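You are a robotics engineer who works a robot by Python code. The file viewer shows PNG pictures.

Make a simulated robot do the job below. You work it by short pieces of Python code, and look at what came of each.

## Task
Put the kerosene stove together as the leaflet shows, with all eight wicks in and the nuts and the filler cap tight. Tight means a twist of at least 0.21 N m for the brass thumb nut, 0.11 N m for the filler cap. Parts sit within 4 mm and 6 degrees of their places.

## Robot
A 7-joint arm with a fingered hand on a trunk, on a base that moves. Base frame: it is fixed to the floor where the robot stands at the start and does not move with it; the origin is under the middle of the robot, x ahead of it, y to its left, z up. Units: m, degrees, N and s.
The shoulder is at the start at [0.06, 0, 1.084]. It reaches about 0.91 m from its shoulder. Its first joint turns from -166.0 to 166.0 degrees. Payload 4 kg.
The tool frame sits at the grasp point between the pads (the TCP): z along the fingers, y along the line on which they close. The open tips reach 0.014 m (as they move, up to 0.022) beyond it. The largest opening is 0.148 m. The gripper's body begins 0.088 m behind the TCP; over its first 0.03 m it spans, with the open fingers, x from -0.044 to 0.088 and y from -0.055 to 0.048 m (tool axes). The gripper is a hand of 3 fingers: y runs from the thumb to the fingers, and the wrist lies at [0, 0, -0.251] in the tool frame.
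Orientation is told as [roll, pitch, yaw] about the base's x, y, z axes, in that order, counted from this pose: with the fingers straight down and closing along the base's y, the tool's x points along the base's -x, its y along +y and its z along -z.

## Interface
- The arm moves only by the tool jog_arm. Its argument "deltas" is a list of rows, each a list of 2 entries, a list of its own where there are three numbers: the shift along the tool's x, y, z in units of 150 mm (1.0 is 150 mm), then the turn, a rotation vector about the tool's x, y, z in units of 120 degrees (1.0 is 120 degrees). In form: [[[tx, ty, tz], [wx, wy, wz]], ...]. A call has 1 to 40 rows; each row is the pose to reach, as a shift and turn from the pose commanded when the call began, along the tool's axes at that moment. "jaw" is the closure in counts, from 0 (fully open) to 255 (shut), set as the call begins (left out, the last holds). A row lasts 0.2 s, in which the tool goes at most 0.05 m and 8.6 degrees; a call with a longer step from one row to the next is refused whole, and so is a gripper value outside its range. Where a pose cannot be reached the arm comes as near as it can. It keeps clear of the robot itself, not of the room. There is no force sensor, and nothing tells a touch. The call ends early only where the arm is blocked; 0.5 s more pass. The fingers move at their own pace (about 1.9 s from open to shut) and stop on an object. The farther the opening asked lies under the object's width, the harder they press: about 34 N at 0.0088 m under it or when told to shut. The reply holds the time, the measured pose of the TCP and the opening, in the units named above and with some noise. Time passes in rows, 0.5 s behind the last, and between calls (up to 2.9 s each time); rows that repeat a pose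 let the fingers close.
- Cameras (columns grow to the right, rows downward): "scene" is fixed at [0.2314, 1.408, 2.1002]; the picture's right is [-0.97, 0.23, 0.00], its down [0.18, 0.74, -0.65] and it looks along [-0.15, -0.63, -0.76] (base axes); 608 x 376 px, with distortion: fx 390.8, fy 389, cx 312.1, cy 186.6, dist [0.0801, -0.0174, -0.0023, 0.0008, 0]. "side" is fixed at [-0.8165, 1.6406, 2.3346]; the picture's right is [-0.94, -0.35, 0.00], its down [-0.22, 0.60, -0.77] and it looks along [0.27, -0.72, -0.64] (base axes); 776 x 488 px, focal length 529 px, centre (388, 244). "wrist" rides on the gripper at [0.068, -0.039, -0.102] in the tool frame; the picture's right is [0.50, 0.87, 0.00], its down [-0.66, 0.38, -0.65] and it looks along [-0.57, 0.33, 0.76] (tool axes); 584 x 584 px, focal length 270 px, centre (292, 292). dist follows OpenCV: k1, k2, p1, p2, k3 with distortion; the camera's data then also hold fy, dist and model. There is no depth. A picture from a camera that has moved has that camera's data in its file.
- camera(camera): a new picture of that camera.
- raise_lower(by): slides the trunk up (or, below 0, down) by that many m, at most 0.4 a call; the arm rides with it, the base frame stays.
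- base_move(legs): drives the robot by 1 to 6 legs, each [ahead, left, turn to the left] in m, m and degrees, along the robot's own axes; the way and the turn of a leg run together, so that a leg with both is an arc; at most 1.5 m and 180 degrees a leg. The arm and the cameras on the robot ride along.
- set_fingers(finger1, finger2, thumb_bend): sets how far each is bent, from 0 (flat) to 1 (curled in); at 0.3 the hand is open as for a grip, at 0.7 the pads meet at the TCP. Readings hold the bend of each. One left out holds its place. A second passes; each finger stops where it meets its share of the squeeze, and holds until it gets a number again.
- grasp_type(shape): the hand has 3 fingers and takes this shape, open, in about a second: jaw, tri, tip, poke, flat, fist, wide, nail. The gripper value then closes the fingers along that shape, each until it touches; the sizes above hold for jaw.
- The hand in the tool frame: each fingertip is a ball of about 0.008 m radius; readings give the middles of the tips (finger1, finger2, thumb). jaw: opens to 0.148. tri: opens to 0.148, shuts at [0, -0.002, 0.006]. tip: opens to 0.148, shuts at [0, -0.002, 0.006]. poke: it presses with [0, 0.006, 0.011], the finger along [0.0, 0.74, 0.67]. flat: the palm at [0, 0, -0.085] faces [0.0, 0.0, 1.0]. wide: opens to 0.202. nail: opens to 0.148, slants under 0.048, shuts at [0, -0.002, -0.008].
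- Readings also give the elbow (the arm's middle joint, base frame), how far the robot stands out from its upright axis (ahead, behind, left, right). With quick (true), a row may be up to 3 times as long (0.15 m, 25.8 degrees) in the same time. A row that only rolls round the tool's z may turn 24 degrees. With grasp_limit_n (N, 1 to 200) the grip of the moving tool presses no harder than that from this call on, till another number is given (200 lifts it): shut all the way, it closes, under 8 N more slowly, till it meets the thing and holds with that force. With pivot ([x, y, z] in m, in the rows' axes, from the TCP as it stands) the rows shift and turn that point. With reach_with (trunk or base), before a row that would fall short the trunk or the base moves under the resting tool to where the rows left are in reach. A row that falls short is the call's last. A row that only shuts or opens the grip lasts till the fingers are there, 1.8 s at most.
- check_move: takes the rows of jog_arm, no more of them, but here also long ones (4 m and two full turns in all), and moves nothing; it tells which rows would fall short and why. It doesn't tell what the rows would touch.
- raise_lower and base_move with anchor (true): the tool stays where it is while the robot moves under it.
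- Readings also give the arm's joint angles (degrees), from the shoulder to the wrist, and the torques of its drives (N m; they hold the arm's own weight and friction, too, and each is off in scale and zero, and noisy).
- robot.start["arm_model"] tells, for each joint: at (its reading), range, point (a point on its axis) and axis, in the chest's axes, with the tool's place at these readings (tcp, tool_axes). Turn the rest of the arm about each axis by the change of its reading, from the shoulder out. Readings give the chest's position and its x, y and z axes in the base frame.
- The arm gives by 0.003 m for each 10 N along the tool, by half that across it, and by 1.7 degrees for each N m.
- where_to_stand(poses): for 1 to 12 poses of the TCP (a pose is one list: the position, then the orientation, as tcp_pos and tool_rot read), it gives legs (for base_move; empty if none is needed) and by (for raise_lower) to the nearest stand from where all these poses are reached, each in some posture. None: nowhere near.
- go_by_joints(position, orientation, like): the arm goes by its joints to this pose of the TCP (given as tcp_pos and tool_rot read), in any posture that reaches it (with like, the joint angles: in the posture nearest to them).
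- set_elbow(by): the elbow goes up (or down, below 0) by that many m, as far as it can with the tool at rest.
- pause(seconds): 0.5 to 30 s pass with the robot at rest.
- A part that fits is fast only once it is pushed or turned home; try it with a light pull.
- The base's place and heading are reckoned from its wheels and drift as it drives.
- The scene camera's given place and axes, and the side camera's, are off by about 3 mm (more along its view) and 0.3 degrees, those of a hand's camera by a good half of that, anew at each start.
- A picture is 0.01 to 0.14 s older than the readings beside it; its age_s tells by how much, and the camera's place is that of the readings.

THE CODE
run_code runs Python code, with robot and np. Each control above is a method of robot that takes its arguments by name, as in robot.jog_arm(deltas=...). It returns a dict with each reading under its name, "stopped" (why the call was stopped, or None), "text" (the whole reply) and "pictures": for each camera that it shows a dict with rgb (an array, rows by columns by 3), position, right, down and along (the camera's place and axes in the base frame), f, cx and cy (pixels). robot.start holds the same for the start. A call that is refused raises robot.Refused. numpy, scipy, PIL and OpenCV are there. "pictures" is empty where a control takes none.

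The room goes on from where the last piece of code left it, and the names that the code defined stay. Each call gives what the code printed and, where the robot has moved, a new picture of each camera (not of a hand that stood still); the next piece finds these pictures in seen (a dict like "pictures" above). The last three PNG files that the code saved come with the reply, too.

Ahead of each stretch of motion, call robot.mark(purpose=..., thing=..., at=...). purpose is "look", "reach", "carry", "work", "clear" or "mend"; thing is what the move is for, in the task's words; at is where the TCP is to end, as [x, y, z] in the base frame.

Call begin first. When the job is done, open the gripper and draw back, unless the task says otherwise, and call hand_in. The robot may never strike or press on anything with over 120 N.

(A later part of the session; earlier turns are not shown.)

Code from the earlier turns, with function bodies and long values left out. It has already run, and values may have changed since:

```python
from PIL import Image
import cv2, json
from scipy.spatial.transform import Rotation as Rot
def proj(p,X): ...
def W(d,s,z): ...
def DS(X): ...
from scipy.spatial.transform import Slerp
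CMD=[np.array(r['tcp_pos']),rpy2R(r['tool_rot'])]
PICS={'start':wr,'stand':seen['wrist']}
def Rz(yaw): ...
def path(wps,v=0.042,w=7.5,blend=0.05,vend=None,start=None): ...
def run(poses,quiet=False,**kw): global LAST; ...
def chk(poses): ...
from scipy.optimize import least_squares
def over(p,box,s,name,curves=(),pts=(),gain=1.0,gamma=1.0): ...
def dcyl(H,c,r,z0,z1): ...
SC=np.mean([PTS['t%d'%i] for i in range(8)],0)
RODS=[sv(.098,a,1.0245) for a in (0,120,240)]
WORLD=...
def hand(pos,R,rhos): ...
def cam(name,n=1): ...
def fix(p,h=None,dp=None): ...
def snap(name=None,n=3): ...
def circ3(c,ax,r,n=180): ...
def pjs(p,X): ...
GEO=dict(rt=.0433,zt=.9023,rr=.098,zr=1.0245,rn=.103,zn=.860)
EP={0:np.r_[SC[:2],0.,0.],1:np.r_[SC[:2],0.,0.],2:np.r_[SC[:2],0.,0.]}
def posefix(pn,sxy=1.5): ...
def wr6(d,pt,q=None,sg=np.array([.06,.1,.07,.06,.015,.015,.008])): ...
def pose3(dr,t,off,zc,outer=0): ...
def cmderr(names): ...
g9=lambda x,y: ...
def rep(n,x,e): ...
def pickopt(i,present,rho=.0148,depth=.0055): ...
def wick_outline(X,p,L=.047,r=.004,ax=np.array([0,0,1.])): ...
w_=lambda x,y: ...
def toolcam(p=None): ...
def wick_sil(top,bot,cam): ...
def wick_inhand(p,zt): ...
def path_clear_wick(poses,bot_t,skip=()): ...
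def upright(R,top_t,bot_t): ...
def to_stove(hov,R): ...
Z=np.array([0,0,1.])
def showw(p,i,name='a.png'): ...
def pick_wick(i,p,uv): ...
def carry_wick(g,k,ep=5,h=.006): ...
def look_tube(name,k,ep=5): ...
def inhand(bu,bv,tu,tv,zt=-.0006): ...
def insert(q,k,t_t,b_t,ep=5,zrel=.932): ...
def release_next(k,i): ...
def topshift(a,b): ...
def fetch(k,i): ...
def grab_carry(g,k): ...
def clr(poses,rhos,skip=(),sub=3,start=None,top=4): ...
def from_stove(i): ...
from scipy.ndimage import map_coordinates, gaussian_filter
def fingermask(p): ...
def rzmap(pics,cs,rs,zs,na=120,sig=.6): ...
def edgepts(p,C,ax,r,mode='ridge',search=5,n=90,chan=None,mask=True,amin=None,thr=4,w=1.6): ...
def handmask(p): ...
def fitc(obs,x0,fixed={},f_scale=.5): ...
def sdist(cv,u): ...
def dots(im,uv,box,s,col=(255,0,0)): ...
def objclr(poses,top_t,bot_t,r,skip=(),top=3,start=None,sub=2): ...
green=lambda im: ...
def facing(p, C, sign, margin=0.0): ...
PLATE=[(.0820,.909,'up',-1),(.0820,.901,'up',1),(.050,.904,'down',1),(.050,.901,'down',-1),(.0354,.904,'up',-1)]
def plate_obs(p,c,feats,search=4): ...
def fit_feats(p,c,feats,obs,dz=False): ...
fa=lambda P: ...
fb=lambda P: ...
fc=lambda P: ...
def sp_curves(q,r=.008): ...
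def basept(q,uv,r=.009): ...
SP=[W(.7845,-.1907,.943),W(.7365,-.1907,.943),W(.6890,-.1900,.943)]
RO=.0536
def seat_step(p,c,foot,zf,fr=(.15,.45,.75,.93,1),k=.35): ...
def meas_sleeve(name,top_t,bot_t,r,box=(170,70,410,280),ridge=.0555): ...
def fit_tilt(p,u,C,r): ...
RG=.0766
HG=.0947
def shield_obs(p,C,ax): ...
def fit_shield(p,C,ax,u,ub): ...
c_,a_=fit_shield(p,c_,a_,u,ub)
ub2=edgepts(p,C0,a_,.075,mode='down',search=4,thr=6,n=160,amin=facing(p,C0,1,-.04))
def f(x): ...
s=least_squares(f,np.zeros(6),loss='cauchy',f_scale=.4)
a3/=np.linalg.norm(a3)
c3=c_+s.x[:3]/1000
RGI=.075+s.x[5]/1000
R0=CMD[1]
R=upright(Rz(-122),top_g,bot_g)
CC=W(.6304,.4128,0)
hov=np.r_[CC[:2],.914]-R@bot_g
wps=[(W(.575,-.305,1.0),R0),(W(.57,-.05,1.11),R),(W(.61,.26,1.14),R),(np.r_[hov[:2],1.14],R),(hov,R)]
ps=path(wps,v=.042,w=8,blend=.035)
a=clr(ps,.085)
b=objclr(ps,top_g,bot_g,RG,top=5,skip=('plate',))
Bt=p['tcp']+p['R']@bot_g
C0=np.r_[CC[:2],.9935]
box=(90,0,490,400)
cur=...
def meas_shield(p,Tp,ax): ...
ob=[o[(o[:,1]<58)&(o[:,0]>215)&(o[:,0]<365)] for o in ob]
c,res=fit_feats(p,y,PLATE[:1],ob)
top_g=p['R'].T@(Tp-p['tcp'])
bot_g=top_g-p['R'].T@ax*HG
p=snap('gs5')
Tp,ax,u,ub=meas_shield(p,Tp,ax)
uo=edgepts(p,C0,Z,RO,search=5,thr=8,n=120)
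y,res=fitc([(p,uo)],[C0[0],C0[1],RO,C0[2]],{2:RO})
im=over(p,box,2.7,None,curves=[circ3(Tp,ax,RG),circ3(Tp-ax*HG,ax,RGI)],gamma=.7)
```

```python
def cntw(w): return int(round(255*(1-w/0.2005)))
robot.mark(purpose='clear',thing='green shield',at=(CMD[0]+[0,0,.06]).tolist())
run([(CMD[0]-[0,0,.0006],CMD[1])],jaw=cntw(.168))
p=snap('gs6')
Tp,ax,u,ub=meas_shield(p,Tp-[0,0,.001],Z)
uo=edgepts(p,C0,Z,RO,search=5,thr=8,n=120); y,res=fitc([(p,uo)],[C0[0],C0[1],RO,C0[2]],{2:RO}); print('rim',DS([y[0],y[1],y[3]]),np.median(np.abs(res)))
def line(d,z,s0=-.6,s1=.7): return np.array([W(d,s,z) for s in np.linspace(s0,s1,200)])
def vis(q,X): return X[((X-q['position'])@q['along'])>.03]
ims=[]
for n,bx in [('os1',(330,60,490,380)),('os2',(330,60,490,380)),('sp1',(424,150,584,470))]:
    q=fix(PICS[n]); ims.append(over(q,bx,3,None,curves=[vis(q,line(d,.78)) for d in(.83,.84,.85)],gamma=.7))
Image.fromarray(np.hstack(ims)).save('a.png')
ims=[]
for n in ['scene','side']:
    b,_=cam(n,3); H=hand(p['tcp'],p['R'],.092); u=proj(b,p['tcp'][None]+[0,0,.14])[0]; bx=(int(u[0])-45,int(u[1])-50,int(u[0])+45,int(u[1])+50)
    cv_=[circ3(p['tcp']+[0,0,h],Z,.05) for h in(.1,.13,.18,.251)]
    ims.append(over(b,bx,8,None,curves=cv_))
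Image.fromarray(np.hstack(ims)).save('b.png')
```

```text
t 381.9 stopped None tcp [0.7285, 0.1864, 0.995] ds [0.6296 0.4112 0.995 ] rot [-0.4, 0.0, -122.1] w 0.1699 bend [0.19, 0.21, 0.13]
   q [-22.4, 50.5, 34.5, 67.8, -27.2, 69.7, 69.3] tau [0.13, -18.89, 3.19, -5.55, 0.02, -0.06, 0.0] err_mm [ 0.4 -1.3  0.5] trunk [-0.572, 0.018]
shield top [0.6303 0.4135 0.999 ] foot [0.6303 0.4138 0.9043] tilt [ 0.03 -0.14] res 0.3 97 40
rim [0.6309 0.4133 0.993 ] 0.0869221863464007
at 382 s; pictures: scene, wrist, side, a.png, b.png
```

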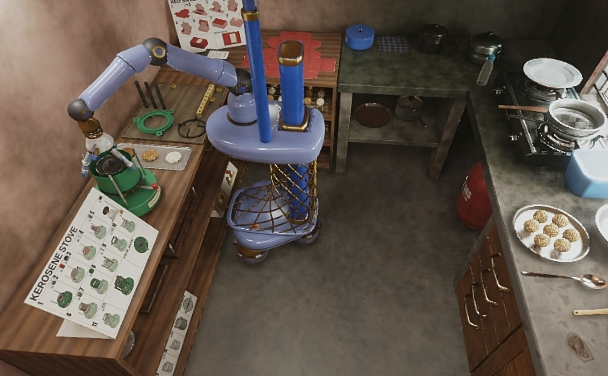

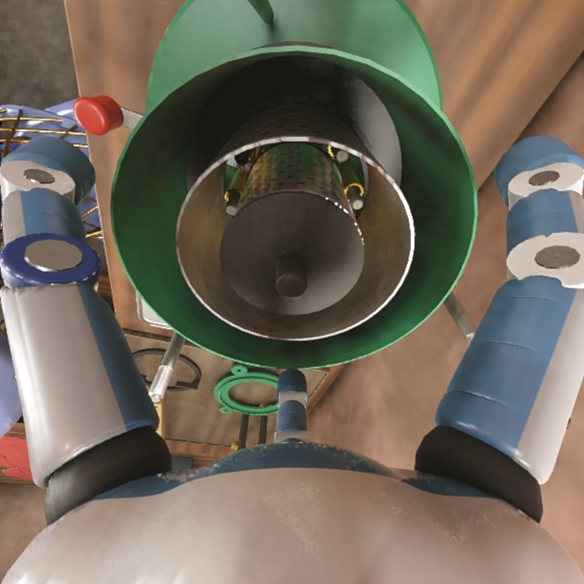

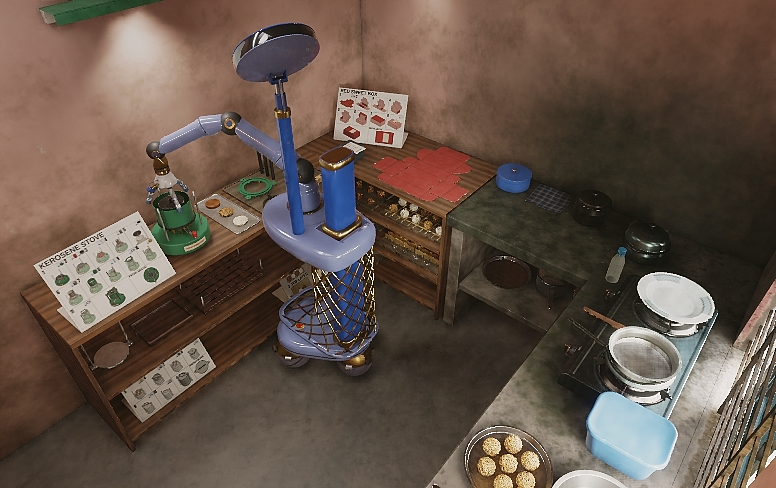

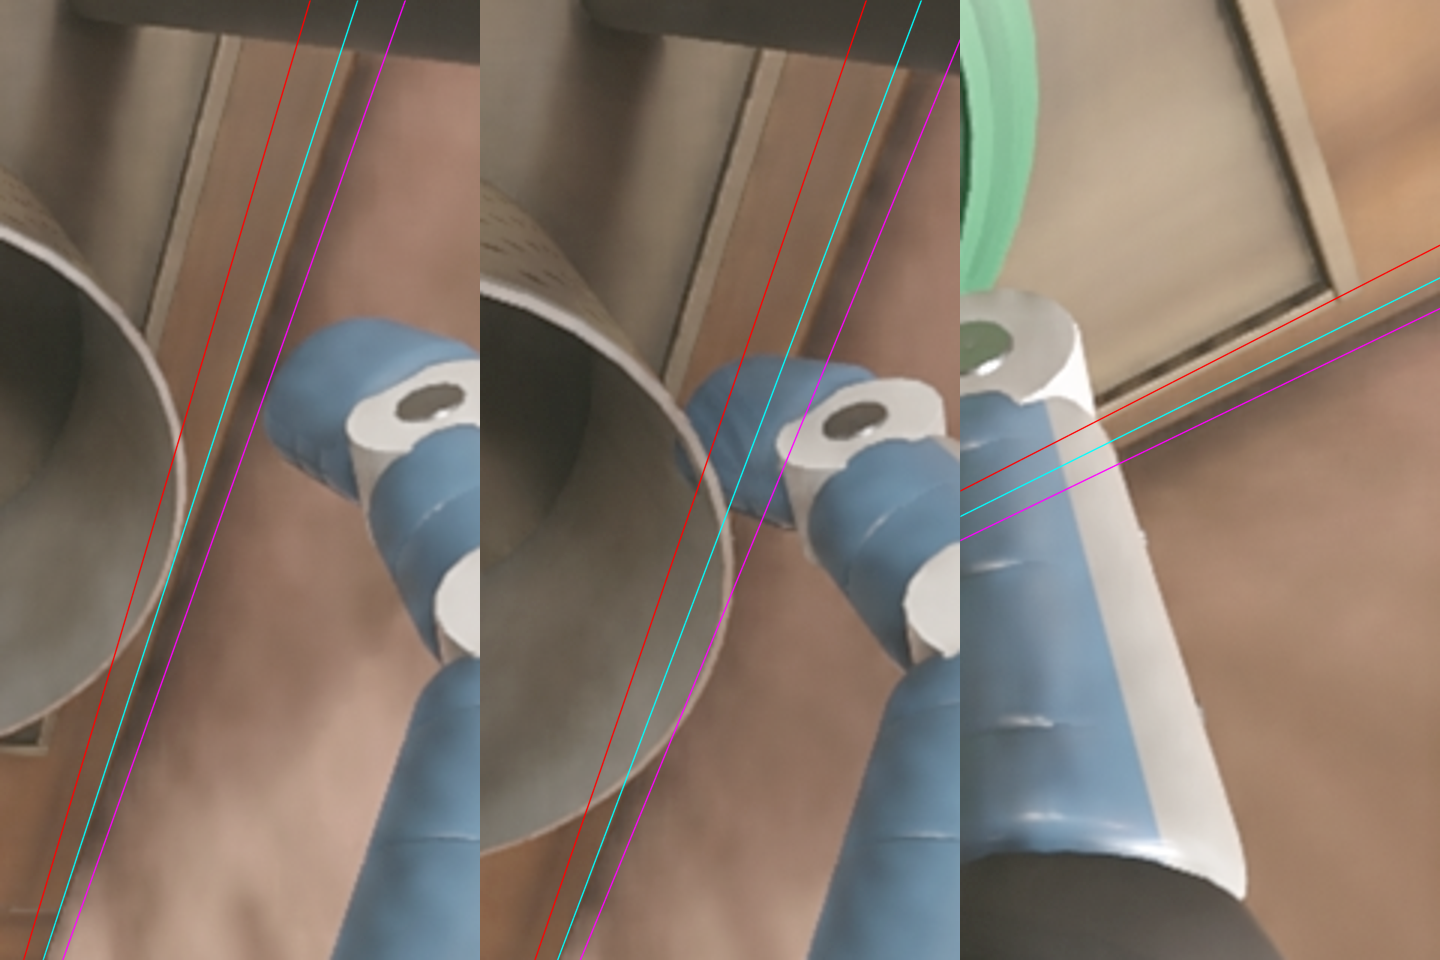

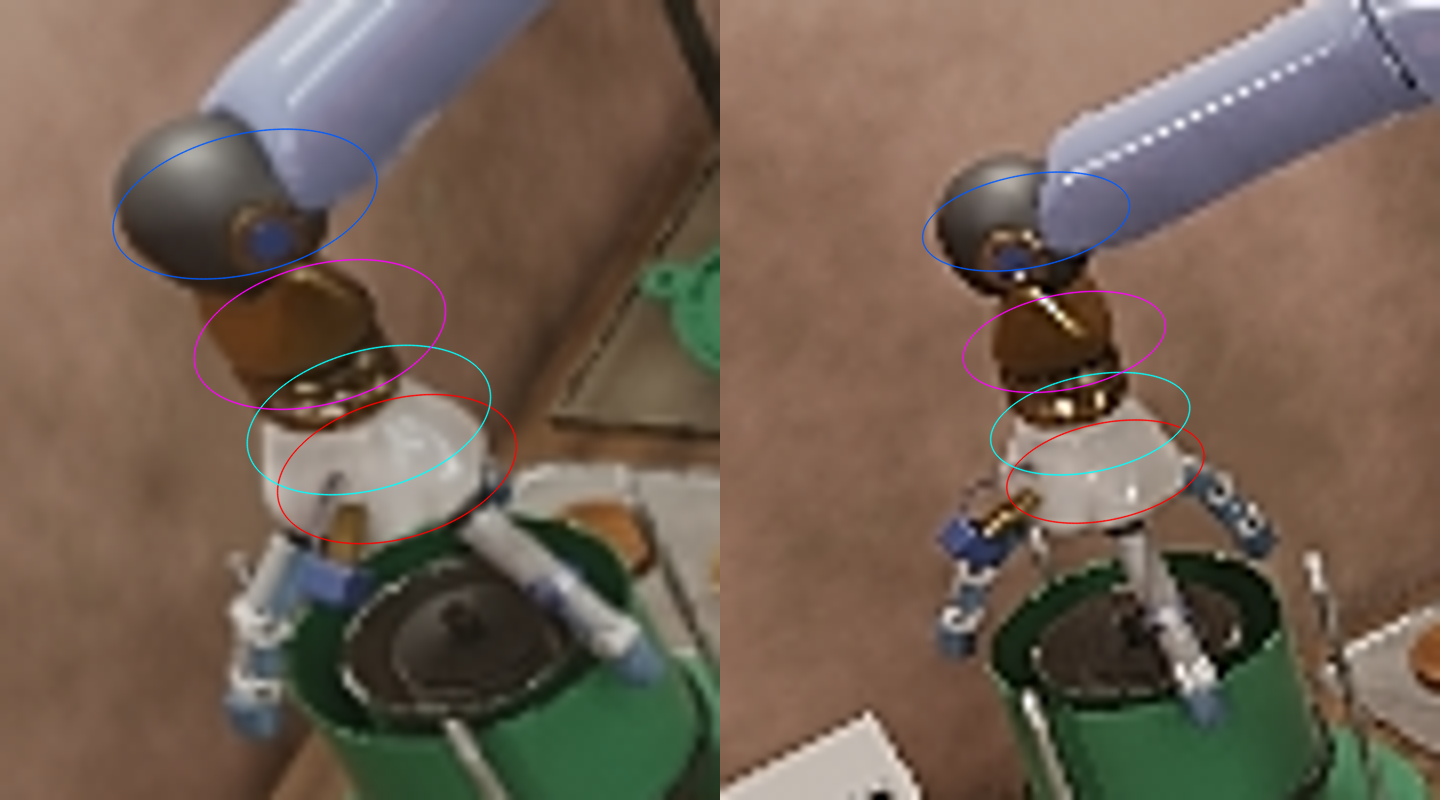

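```python
WORLD['shield']=(SC.copy(),.0768,.904,.999)
for y in np.arange(-200,21,8.):
    H=hand(SP[0]+[0,0,0.],Rz(y),.0215)[:-4]; a=dcyl(H,*WORLD['sp2']); wl=(0.843-DS(H[:,:3])[:,0]-H[:,3]).min()
    H=hand(np.r_[RODS[2][:2],1.006],Rz(y),.020); b=dcyl(H,*WORLD['shield'])
    print(y,'sp2',round(a,4),'wall',round(wl,4),'shield at rod',round(b,4))
```

```text
-200.0 sp2 0.0063 wall -0.0313 shield at rod -0.0037
-192.0 sp2 0.0106 wall -0.0251 shield at rod -0.0018
-184.0 sp2 0.0149 wall -0.0177 shield at rod 0.0004
-176.0 sp2 0.0193 wall -0.0091 shield at rod 0.0028
-168.0 sp2 0.0226 wall -0.0016 shield at rod 0.0021
-160.0 sp2 0.0189 wall -0.0011 shield at rod -0.0004
-152.0 sp2 0.0152 wall 0.0004 shield at rod -0.0026
-144.0 sp2 0.0117 wall 0.0029 shield at rod -0.0042
-136.0 sp2 0.0086 wall 0.0061 shield at rod -0.0053
-128.0 sp2 0.0059 wall 0.0086 shield at rod -0.0064
-120.0 sp2 0.004 wall 0.0086 shield at rod -0.007
-112.0 sp2 0.003 wall 0.0086 shield at rod -0.0072
-104.0 sp2 0.0031 wall 0.0086 shield at rod -0.007
-96.0 sp2 0.0043 wall 0.0085 shield at rod -0.0064
-88.0 sp2 0.0064 wall 0.0087 shield at rod -0.0053
-80.0 sp2 0.0092 wall 0.0054 shield at rod -0.0042
-72.0 sp2 0.0124 wall 0.0023 shield at rod -0.0026
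-64.0 sp2 0.016 wall 0.0001 shield at rod -0.0004
-56.0 sp2 0.0196 wall -0.0012 shield at rod 0.0022
-48.0 sp2 0.0225 wall -0.0016 shield at rod 0.0021
-40.0 sp2 0.0185 wall -0.0011 shield at rod -0.0004
-32.0 sp2 0.0141 wall 0.0004 shield at rod -0.0026
-24.0 sp2 0.0097 wall 0.0029 shield at rod -0.0042
-16.0 sp2 0.0055 wall 0.0061 shield at rod -0.0053
-8.0 sp2 0.0019 wall 0.0086 shield at rod -0.0064
0.0 sp2 -0.0007 wall 0.0086 shield at rod -0.007
8.0 sp2 -0.0018 wall 0.0086 shield at rod -0.0072
16.0 sp2 -0.0017 wall 0.0086 shield at rod -0.007
at 382 s; pictures: none, as the robot has not moved
```

```python
R=Rz(-130); c0=CMD[0].copy()
p1=path([(np.r_[c0[:2],1.055],CMD[1]),(W(.64,.34,1.075),CMD[1])],v=.046,w=8,blend=.03)
p2=path([(SP[0]+[0,0,.075]+W(-.02,.07,0),R),(SP[0]+[0,0,.028]+W(-.002,0,0),R)],v=.046,w=8,blend=.05,start=p1[-1])
a=clr(p1,.094); b=clr(p2[:4],.094,start=p1[-1]); b=clr(p2[4:],.03,start=p2[3]); chk(p1+p2)
robot.mark(purpose='reach',thing='spacer',at=SP[0].tolist())
run(p1,quiet=True); run(p2,jaw=cntw(.027))
p=snap('s1a'); print(p['tips'])
over(p,(150,120,450,330),3.5,'a.png',curves=sp_curves(p,.009),gamma=.7)
```

```text
clear [('shield', 0.0025), ('outer', 0.0239), ('spreader', 0.043), ('rodA', 0.0432)]
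clear [('rodC', 0.0341), ('rodA', 0.0429), ('shield', 0.063), ('outer', 0.0726)]
clear [('wall', -0.001), ('sp2', 0.0155), ('sp1', 0.0198), ('sp3', 0.0519)]
every row is in reach
fingertips at the last pose, as now bent (base frame): [[0.768, -0.402, 0.972], [0.663, -0.525, 0.971], [0.608, -0.374, 0.971]]
t 386.6 stopped None tcp [0.679, -0.4337, 0.9694] ds [ 0.7825 -0.1917  0.9694] rot [-0.4, 0.1, -130.1] w 0.0267 bend [0.63, 0.63, 0.63]
   q [31.0, 63.0, 28.2, 44.8, -25.5, 77.0, 10.1] tau [0.09, -21.72, 2.21, -5.54, -0.05, -0.05, 0.02] err_mm [-0.3 -1.  -1.6] trunk [-0.572, 0.018]
[[0.0177, 0.0105, 0.0066], [-0.0179, 0.01, 0.0059], [0.0002, -0.0221, 0.0059]]
at 387 s; pictures: scene, wrist, side, a.png
```

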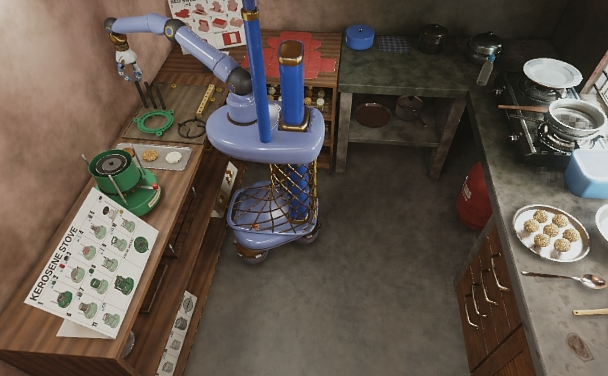

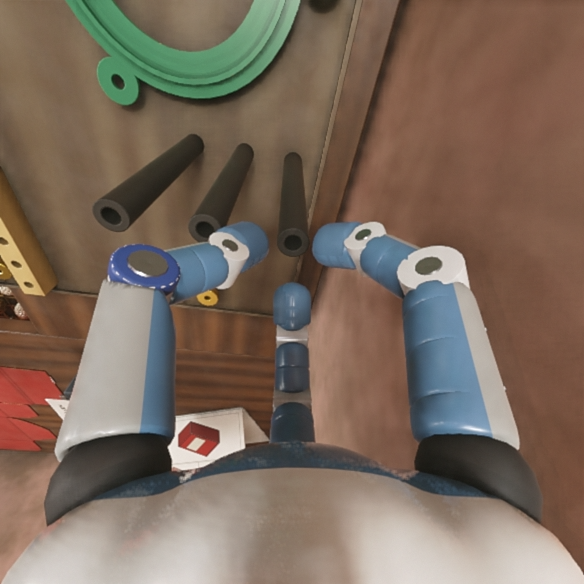

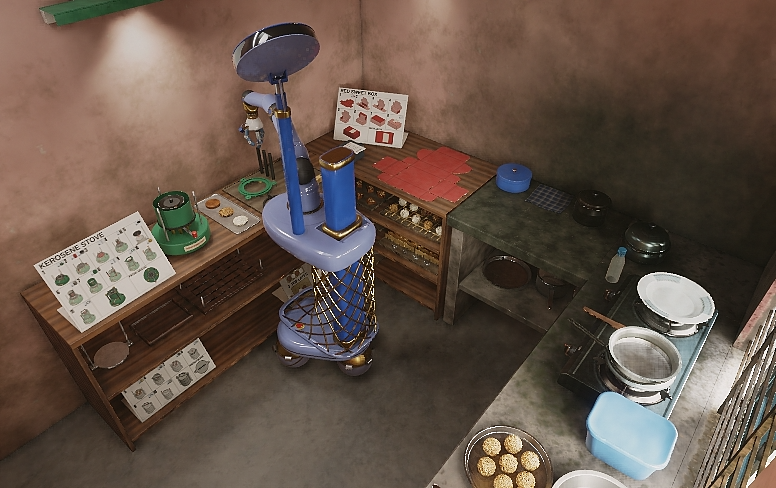

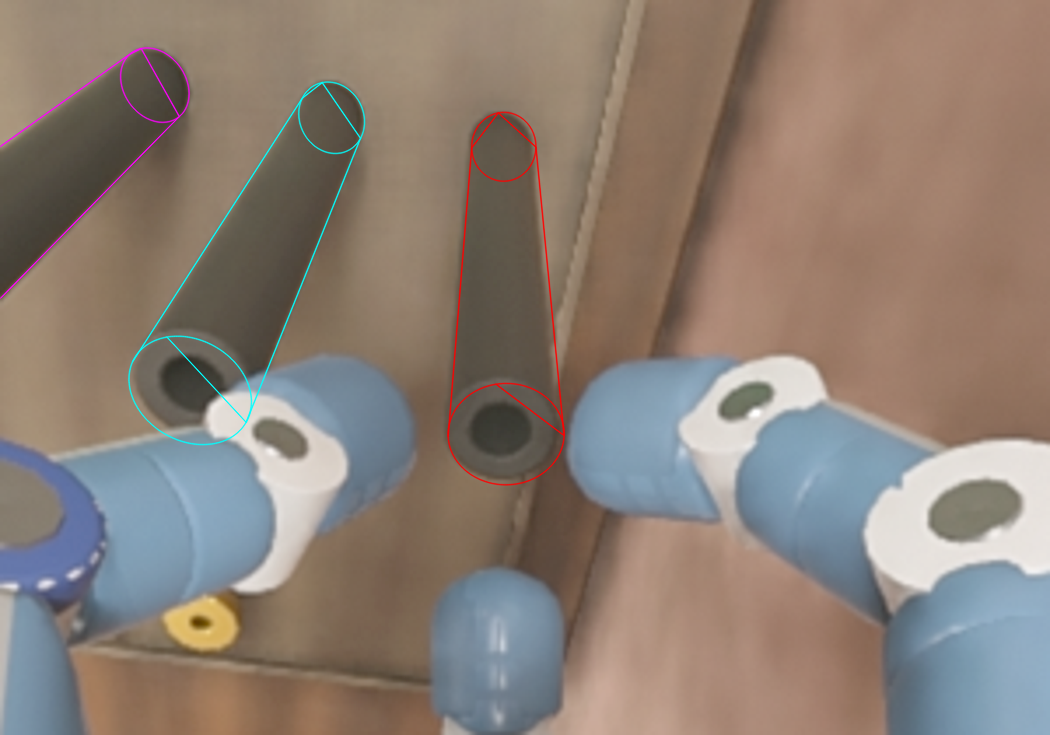

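```python
def tube_sil(q,T,B,r):
    ax=(T-B)/np.linalg.norm(T-B); uv=pjs(q,np.vstack([circ3(T,ax,r,48),circ3(B,ax,r,48)])).astype(np.float32)
    h=cv2.convexHull(uv,returnPoints=False)[:,0]; h=uv[h].astype(float); return np.vstack([h,h[:1]])
def sil_edges(q,cv,search=3,step=2.,thr=5,vmax=None,mode='up',chan=None):
    d=np.r_[0,np.cumsum(np.linalg.norm(np.diff(cv,axis=0),axis=1))]; t=np.arange(0,d[-1],step); uv=np.c_[np.interp(t,d,cv[:,0]),np.interp(t,d,cv[:,1])]-.5
    tt=np.roll(uv,-1,0)-np.roll(uv,1,0); nn=np.c_[tt[:,1],-tt[:,0]]; nn/=np.linalg.norm(nn,axis=1,keepdims=True)
    if np.sum((uv-uv.mean(0))*nn)<0: nn=-nn
    from scipy.ndimage import gaussian_filter1d as gf
    s=np.arange(-search-2,search+2.01,.1); P=uv[:,None]+nn[:,None]*s[None,:,None]
    v=gf(map_coordinates(q['rgbf'].mean(2) if chan is None else chan(q['rgbf']),[P[...,1],P[...,0]],order=3,mode='nearest'),4,axis=1)
    f=np.roll(v,-6,1)-np.roll(v,6,1); f={'up':f,'down':-f,'abs':np.abs(f)}[mode]; f[:,:20]=-1e3; f[:,-20:]=-1e3; j=f.argmax(1); o=P[np.arange(len(j)),j]+.5
    ok=(f.max(1)>thr)&(j>21)&(j<len(s)-22)&(o.min(1)>3)&(o.max(1)<581); m=handmask(q); ok&=~m[np.clip(o[:,1].astype(int),0,583),np.clip(o[:,0].astype(int),0,583)]
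    if vmax: ok&=o[:,1]<vmax
    return o[ok]
obs=[]
for n in ['s1a','os1','os2']:
    q=fix(PICS[n])
    for i in range(3):
        if n!='s1a' and i==1: continue
        o=sil_edges(q,tube_sil(q,SP[i],np.r_[SP[i][:2],.787],.009),thr=6,search=3)
        if len(o): obs.append((q,i,o))
bore=[np.array([500,428])/3.5+[150,120],np.array([192,381])/3.5+[150,120]]
def f(x):
    x=x/1000; T=[np.r_[SP[i][:2]+x[2*i:2*i+2],.943+x[6]] for i in range(3)]
    r=[sdist(tube_sil(q,T[i],np.r_[T[i][:2],.787],.009+x[7]),o)*(1 if q['tcp'][2]>.95 else .3) for q,i,o in obs]
    return np.concatenate(r+[(pjs(p,[T[i]])[0]-bore[i])*3 for i in range(2)])
s=least_squares(f,np.zeros(8),loss='cauchy',f_scale=.5); print(s.x.round(2),np.median(np.abs(s.fun)),[(i,len(o)) for _,i,o in obs])
SP=[np.r_[SP[i][:2]+s.x[2*i:2*i+2]/1000,.943+s.x[6]/1000] for i in range(3)]; RS=.009+s.x[7]/1000; HS=SP[0][2]-.787; print([DS(X) for X in SP],RS,HS)
bx=(80,120,340,290); im=over(p,bx,4.5,None,curves=sp_curves(p,RS)+[circ3(X,Z,.005) for X in SP],gamma=.7); Image.fromarray(dots(im,np.vstack([o for q,_,o in obs[:3]]),bx,4.5,(0,0,255))).save('a.png')
```

```text
[0. 0. 0. 0. 0. 0. 0. 0.] 0.399963952354911 [(0, 109), (1, 104), (2, 141), (0, 100), (2, 130), (0, 142), (2, 83)]
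[array([ 0.7845, -0.1907,  0.943 ]), array([ 0.7365, -0.1907,  0.943 ]), array([ 0.689, -0.19 ,  0.943])] 0.009 0.15599999999999992
at 387 s; pictures: a.png
```

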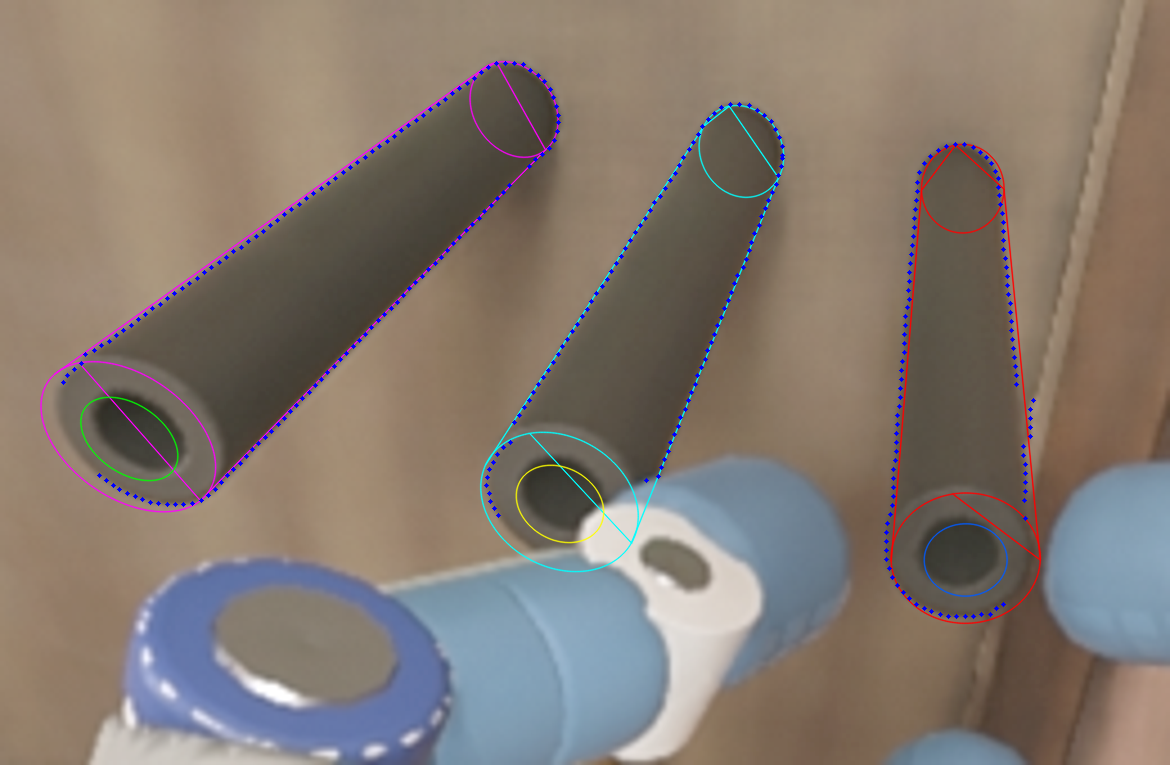

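```python
def tube_sil(q,T,B,r):
    ax=(T-B)/np.linalg.norm(T-B); uv=pjs(q,np.vstack([circ3(T,ax,r,48),circ3(B,ax,r,48)]))
    h=cv2.convexHull(uv.astype(np.float32),returnPoints=False)[:,0]; h=uv[h]; return np.vstack([h,h[:1]])
s=least_squares(f,np.zeros(8),loss='cauchy',f_scale=.5,diff_step=None,x_scale=1); print(s.x.round(2),np.median(np.abs(s.fun)))
SP=[np.r_[SP[i][:2]+s.x[2*i:2*i+2]/1000,.943+s.x[6]/1000] for i in range(3)]; RS=.009+s.x[7]/1000; HS=SP[0][2]-.787; print([DS(X) for X in SP],RS,HS)
im=over(p,bx,4.5,None,curves=sp_curves(p,RS)+[circ3(X,Z,.005) for X in SP],gamma=.7); Image.fromarray(im).save('a.png')
```

```text
[-0.84 -0.06  0.24  0.18  0.37 -0.17 -1.46 -0.17] 0.1753966281699002
[array([ 0.7837, -0.191 ,  0.9415]), array([ 0.7367, -0.1904,  0.9415]), array([ 0.6894, -0.19  ,  0.9415])] 0.008832999978253405 0.15453934613803777
at 387 s; pictures: a.png
```

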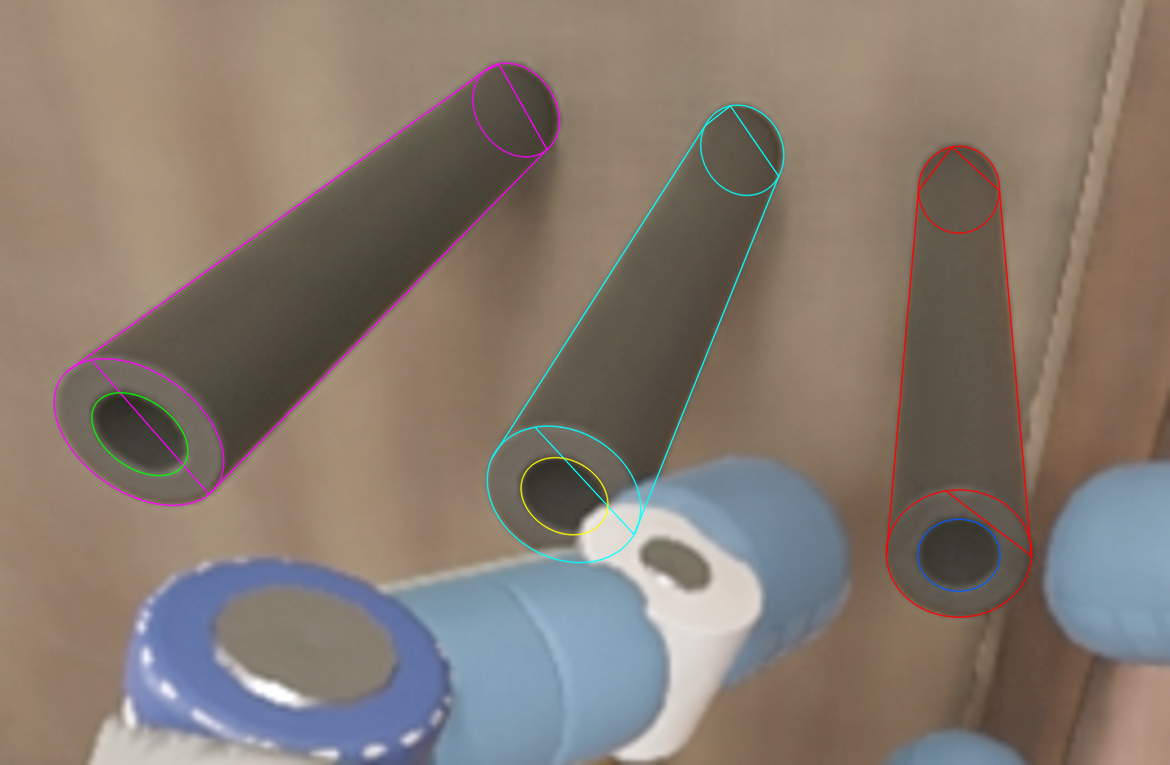

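```python
for i,X in enumerate(SP): WORLD['sp%d'%(i+1)]=(X,.009,.787,.9418)
R=CMD[1]; err=p['tcp']-CMD[0]; print(DS(err)*1000)
g=SP[0]-R@np.array([0,.0008,0])-err*[.5,.5,.4]
WORLD.pop('sp1')
ps=path([(g+[0,0,.012],R),(g,R)],v=.014); print(clr(ps,.0215))
run(ps,quiet=True); run([(g,R)]*2,jaw=255,grasp_limit_n=12)
p=snap('s1b'); print(p['tips'])
def fit_spacer(p,top_t,bot_t,zsd=.7,show=True,mode='abs',vmax=236):
    tc=toolcam(p); tc['tips']=p['tips']
    for it in range(2):
        o=sil_edges(tc,tube_sil(tc,top_t,bot_t,RS),search=4-2*it,step=1.5,thr=5,vmax=vmax,mode=mode)
        ax=(bot_t-top_t)/HS
        b=edgepts(tc,top_t,ax,.0049,mode='up',search=4-2*it,n=40,mask=False,thr=3)
        def un(x):
            t=top_t+x[:3]/1000; a=(bot_t+np.r_[x[3:5],0]/1000)-t; return t,t+a/np.linalg.norm(a)*HS
        def f(x):
            t,bo=un(x); return np.r_[sdist(tube_sil(tc,t,bo,RS),o),sdist(pjs(tc,circ3(t,(bo-t)/HS,.0049,60)),b)*.7,x[2]/zsd]
        s=least_squares(f,np.zeros(5),loss='cauchy',f_scale=.35); top_t,bot_t=un(s.x)
    print('in hand top',(top_t*1000).round(1),'foot',(bot_t*1000).round(1),'res',np.median(np.abs(s.fun)).round(2),len(o),len(b))
    if show:
        bx=(245,140,340,300); im=over(tc,bx,6,None,gamma=.7); cv=tube_sil(tc,top_t,bot_t,RS); im0=im.copy()
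        cv2.polylines(im,[np.round(((cv-bx[:2])*6-.5)*16).astype(np.int32)],False,(255,0,0),1,cv2.LINE_AA,4); dots(im,np.vstack([o,b]),bx,6,(0,0,255)); Image.fromarray(np.hstack([im,im0])).save('a.png')
    return top_t,bot_t
top_s=p['R'].T@(SP[0]-p['tcp']); bot_s=top_s+p['R'].T@np.array([0,0,-HS]); print(top_s,bot_s)
top_s,bot_s=fit_spacer(p,top_s,bot_s,mode='up')
```

```text
[ 0.2647 -0.4806 -2.4936]
clear [('wall', 0.0022), ('sp2', 0.006), ('sp3', 0.0455), ('box', 0.3824)]
0.0021501762595561996
t 389.1 stopped None tcp [0.6802, -0.4335, 0.9403] ds [ 0.7836 -0.1912  0.9403] rot [-0.3, 0.0, -130.2] w 0.0139 bend [0.67, 0.67, 0.66]
   q [31.1, 64.6, 27.5, 46.4, -25.7, 73.7, 10.5] tau [-0.09, -21.66, 2.58, -6.0, 0.01, -0.04, -0.03] err_mm [ 0.5 -0.9 -2.2] trunk [-0.572, 0.018]
[[0.0115, 0.008, 0.0058], [-0.0121, 0.0066, 0.0045], [0.0, -0.0149, 0.0062]]
[ 0.0007  0.0001 -0.001 ] [0.0006 0.0009 0.1535]
in hand top [-0.   0.6 -0.6] foot [  0.2   0.8 153.9] res 0.1 105 40
at 389 s; pictures: scene, wrist, side, a.png
```

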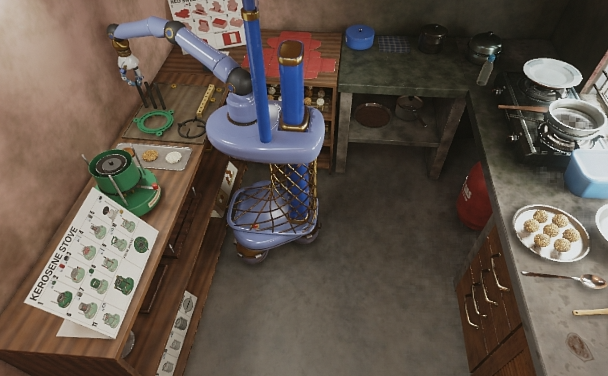

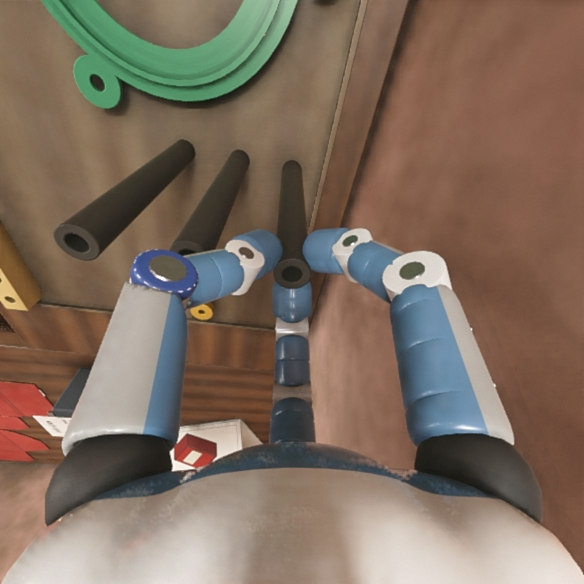

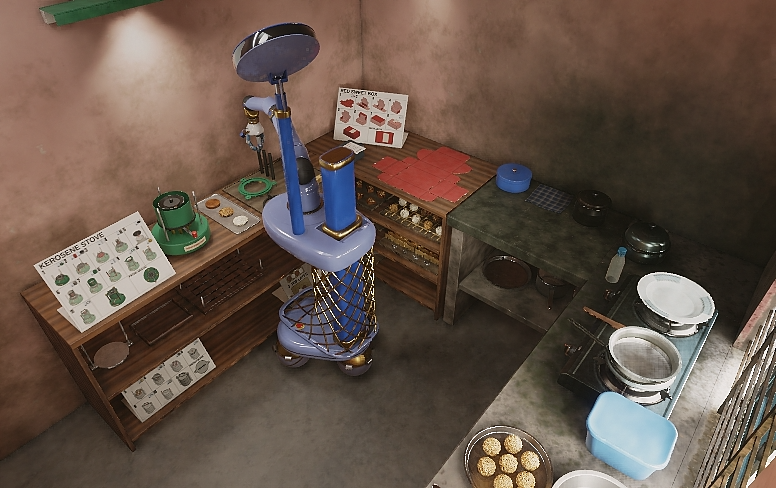

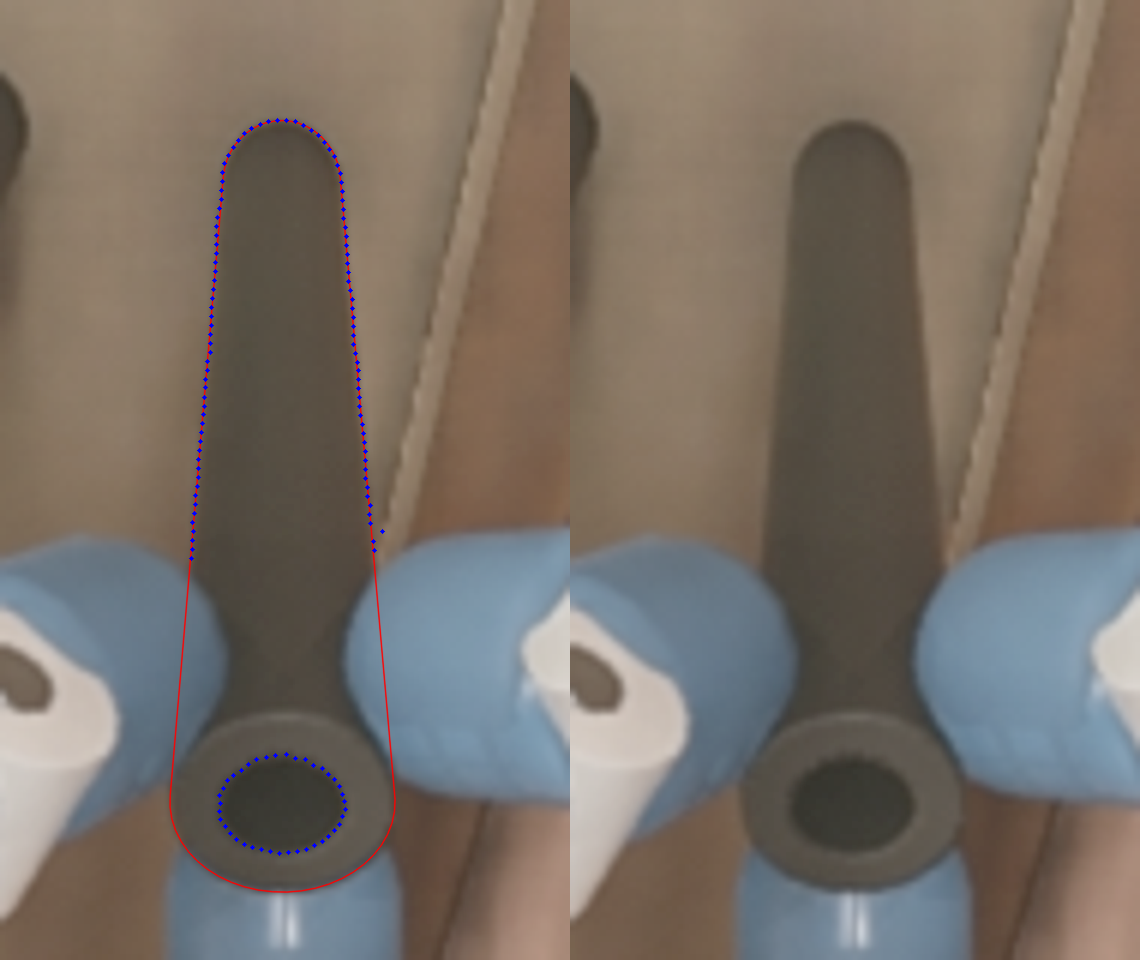

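```python
q=fix(PICS['t2b']); X=RODS[1]
def rod_curves(X,zs=(1.0247,1.0232,1.005),rs=(.003,.004,.004)): return [circ3(np.r_[X[:2],z],Z,r) for z,r in zip(zs,rs)]
a=over(q,(280,220,400,390),5,None,curves=rod_curves(X)+[circ3(np.r_[X[:2],1.0],Z,.004)]); b=over(q,(280,220,400,390),5,None)
Image.fromarray(np.hstack([a,b])).save('a.png')
ims=[]
for n,k,bx in [('t3a',1,(50,95,160,185)),('t1a',1,(400,115,510,205)),('t6a',0,(460,285,570,375)),('t6a',2,(45,290,155,380))]:
    q=posefix(n)[0]; ims.append(over(q,bx,5,None,curves=rod_curves(RODS[k])))
Image.fromarray(np.vstack([np.hstack(ims[:2]),np.hstack(ims[2:])])).save('b.png')
```

```text
at 389 s; pictures: a.png, b.png
```

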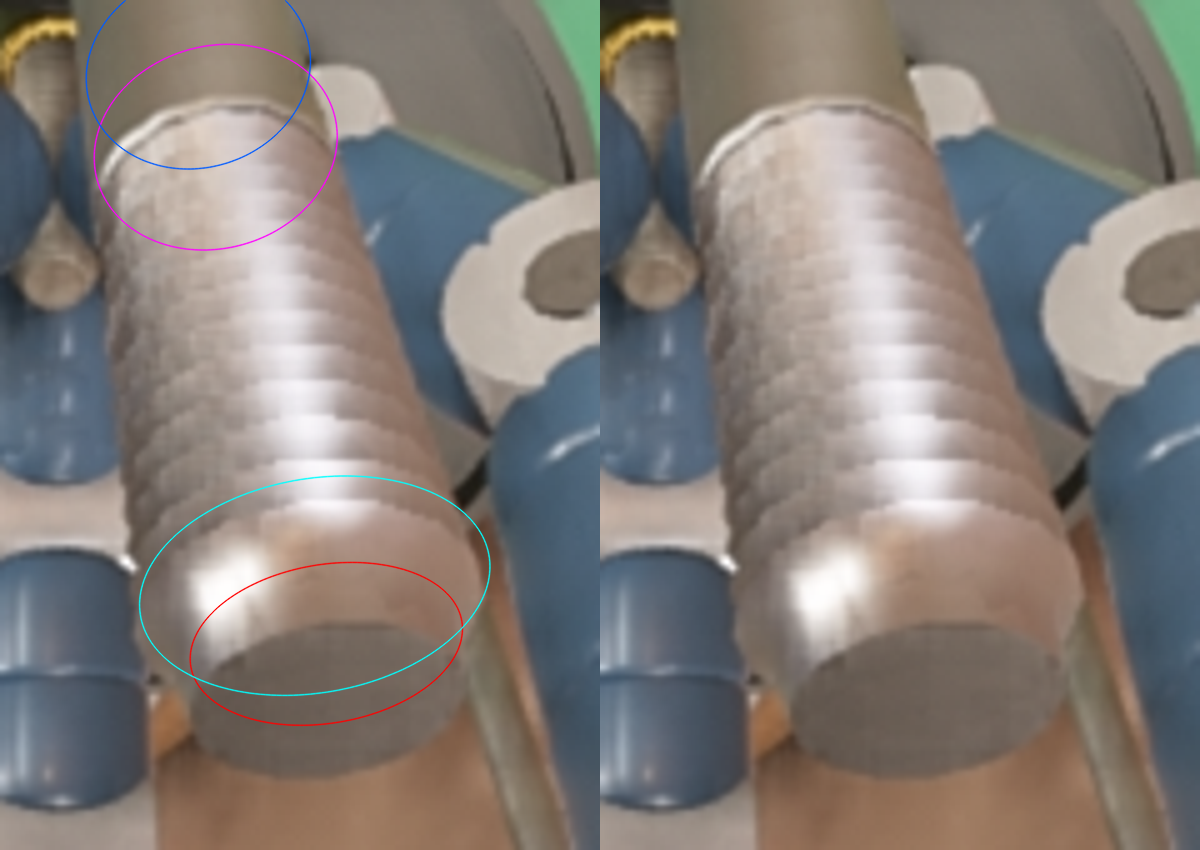

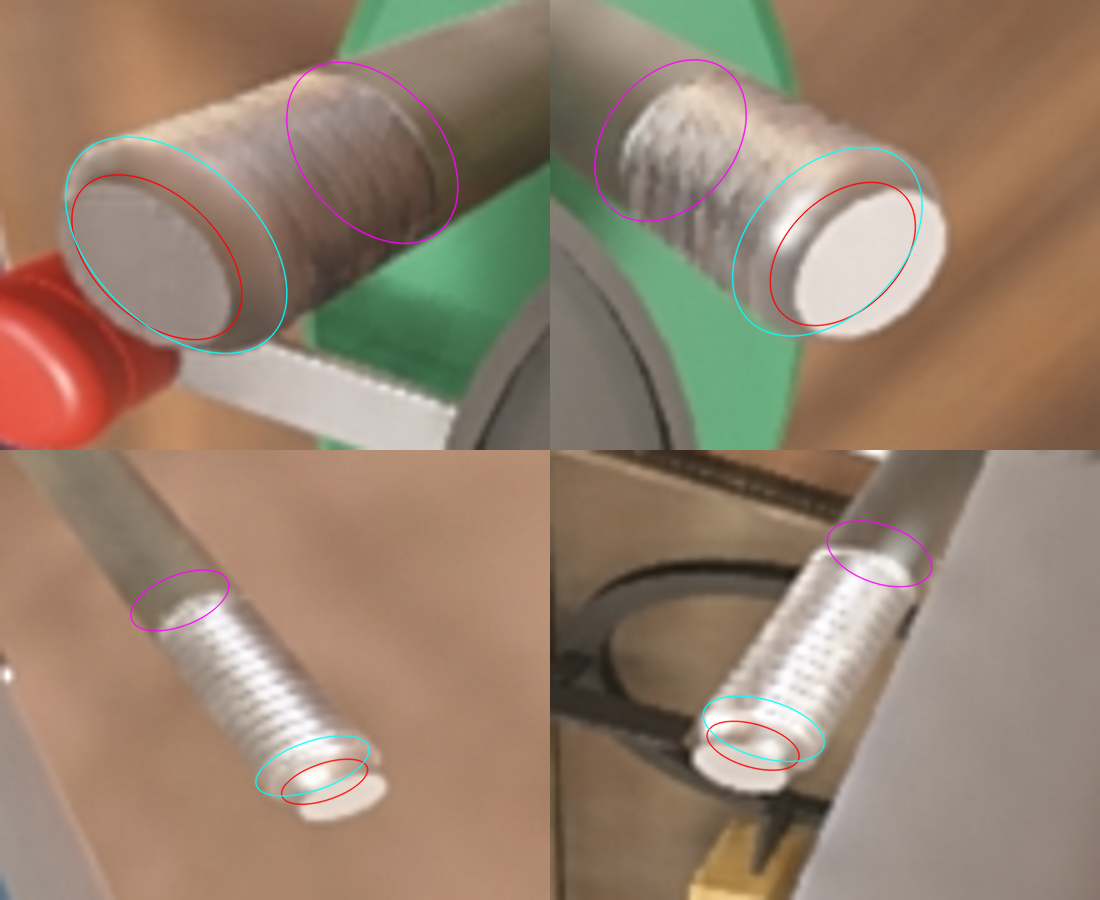

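```python
RO_=[(fix(PICS['t2b']),1,np.array([330,700])/5+[280,220],.4),(posefix('t3a')[0],1,np.array([145,265])/5+[50,95],1),(posefix('t1a')[0],1,np.array([321,262])/5+[400,115],1),(posefix('t6a')[0],0,np.array([342,347])/5+[460,285],1),(posefix('t6a')[0],2,np.array([188,318])/5+[45,290],1),
(posefix('t2a')[0],1,np.array([367,243])/7+[250,160],1)]
def rodpos(c,yaw,k,rr=None,z=None):
    a=np.radians(120*k+yaw-18.8); rr=rr or GEO['rr']; return np.array([c[0]+rr*np.cos(a),c[1]+rr*np.sin(a),z or GEO['zr']])
def f(x): return np.concatenate([(pjs(q,[rodpos(EP[5][:2],EP[5][2]+x[2],k,.0977+x[0]/1000,1.025+x[1]/1000)])[0]-uv)*w*np.linalg.norm(q['position']-RODS[k])/.27 for q,k,uv,w in RO_])
s=least_squares(f,np.zeros(3)); print(s.x.round(2),s.fun.round(2))
RR=.0977+s.x[0]/1000; ZR=1.025+s.x[1]/1000; SYAW=EP[5][2]+s.x[2]; print(RR,ZR,SYAW)
CST=W(.6306,.4129,0)
RODS=[rodpos(CST,SYAW,k,RR,ZR) for k in range(3)]
for k,X in zip('ABC',RODS): WORLD['rod'+k]=(X,.004,.84,X[2])
print([DS(X) for X in RODS])
R0=CMD[1]; R=upright(Rz(-53),top_s,bot_s)
hov=RODS[2]+[0,0,.008]-R@bot_s
Rm=Slerp([0,1],Rot.from_matrix([R0,R]))([.1,.9]).as_matrix()
wps=[(g+[0,0,.035]+W(-.003,.003,0),R0),(g+[0,0,.09]+W(-.035,.10,0),Rm[0]),(W(.60,.22,1.21),Rm[1]),(np.r_[hov[:2],1.215],R),(hov,R)]
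ps=[(g+[0,0,.005],R0)]+path(wps,v=.044,w=8,blend=.035,start=(g+[0,0,.005],R0))
clr(ps,.015); objclr(ps,top_s,bot_s,RS,top=4); chk(ps); print(len(ps))
```

```text
[ 0.26  1.28 -0.07] [ 0.16  0.04 -0.59 -0.09 -0.31  0.   -0.45  0.39 -0.01 -0.35 -0.09  0.17]
0.09796162599045236 1.0262842761120057 -3.281654450360829
[array([0.7284, 0.4073, 1.0263]), array([0.5866, 0.5004, 1.0263]), array([0.5768, 0.331 , 1.0263])]
clear [('wall', 0.0022), ('sp2', 0.0108), ('sp3', 0.0494), ('rodC', 0.1477)]
obj clear [('rodC', 0.0093), ('sp2', 0.0253), ('shield', 0.0374), ('outer', 0.0533)]
every row is in reach
fingertips at the last pose, as now bent (base frame): [[0.652, 0.14, 1.182], [0.666, 0.12, 1.183], [0.642, 0.117, 1.182]]
18
at 389 s; pictures: scene, wrist, side
```

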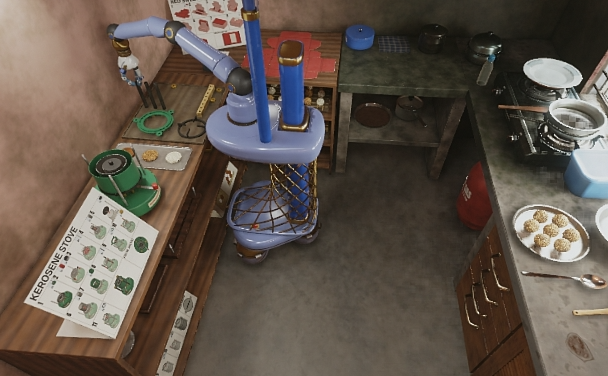

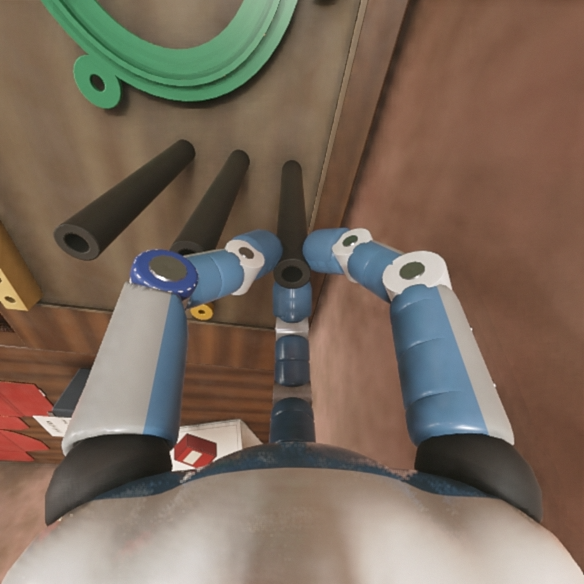

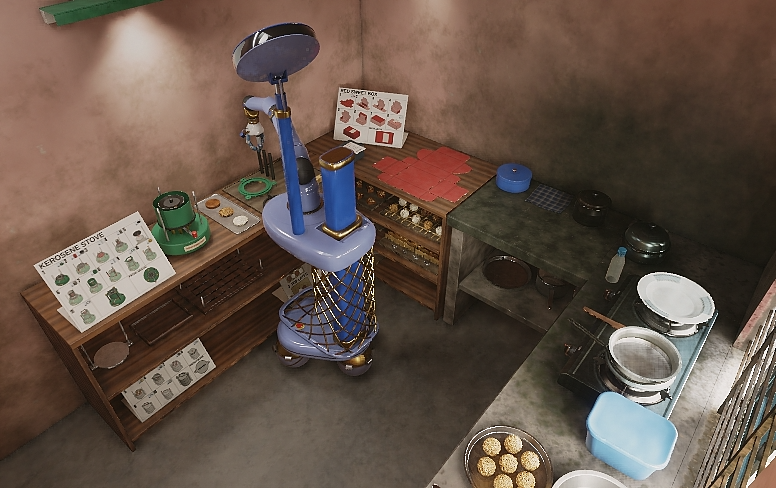

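```python
robot.mark(purpose='carry',thing='spacer',at=np.r_[hov[:2],1.009].tolist())
run(ps)
p=snap('s1c')
def stove_fit(p,c0,yaw=None,box=None):
    """centre from the outer sleeve's rim and the shield's rim"""
    C0=np.r_[c0[:2],.9931]
    uo=edgepts(p,C0,Z,RO,search=4,thr=8,n=160,w=1.3); y,res=fitc([(p,uo)],[C0[0],C0[1],RO,C0[2]],{2:RO,3:C0[2]}); print('sleeve rim',DS([y[0],y[1],y[3]]),np.median(np.abs(res)).round(2),len(uo))
    return np.r_[y[:2],0],uo
c,uo=stove_fit(p,CST)
t2,b2=fit_spacer(p,top_s,bot_s,show=True,vmax=236)
rods=[rodpos(c,SYAW,k,RR,ZR) for k in range(3)]
cur=[circ3(np.r_[c[:2],.9931],Z,RO),circ3(np.r_[c[:2],.999],Z,RG)]+[np.vstack([circ3(X,Z,.003),[X,np.r_[X[:2],.847]]]) for X in rods]
over(p,(200,60,500,300),4,'b.png',curves=cur,gamma=.8); over(p,(265,105,325,185),12,'c.png',gamma=.8)
```

```text
t 393.2 stopped None tcp [0.6536, 0.125, 1.1888] ds [0.5784 0.329  1.1888] rot [-0.3, -0.1, -53.1] w 0.0136 bend [0.67, 0.68, 0.66]
   q [-2.4, 30.8, 56.4, 73.8, -25.3, 88.4, -0.3] tau [0.47, -14.0, 3.7, -5.66, 0.1, -0.06, -0.04] err_mm [ 1.3 -2.1  0.6] trunk [-0.572, 0.018]
sleeve rim [0.6317 0.4163 0.9931] 0.2 124
in hand top [-0.1  0.1 -0.7] foot [ -1.5   4.4 153.7] res 0.12 93 40
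at 393 s; pictures: scene, wrist, side, a.png, b.png, c.png
```

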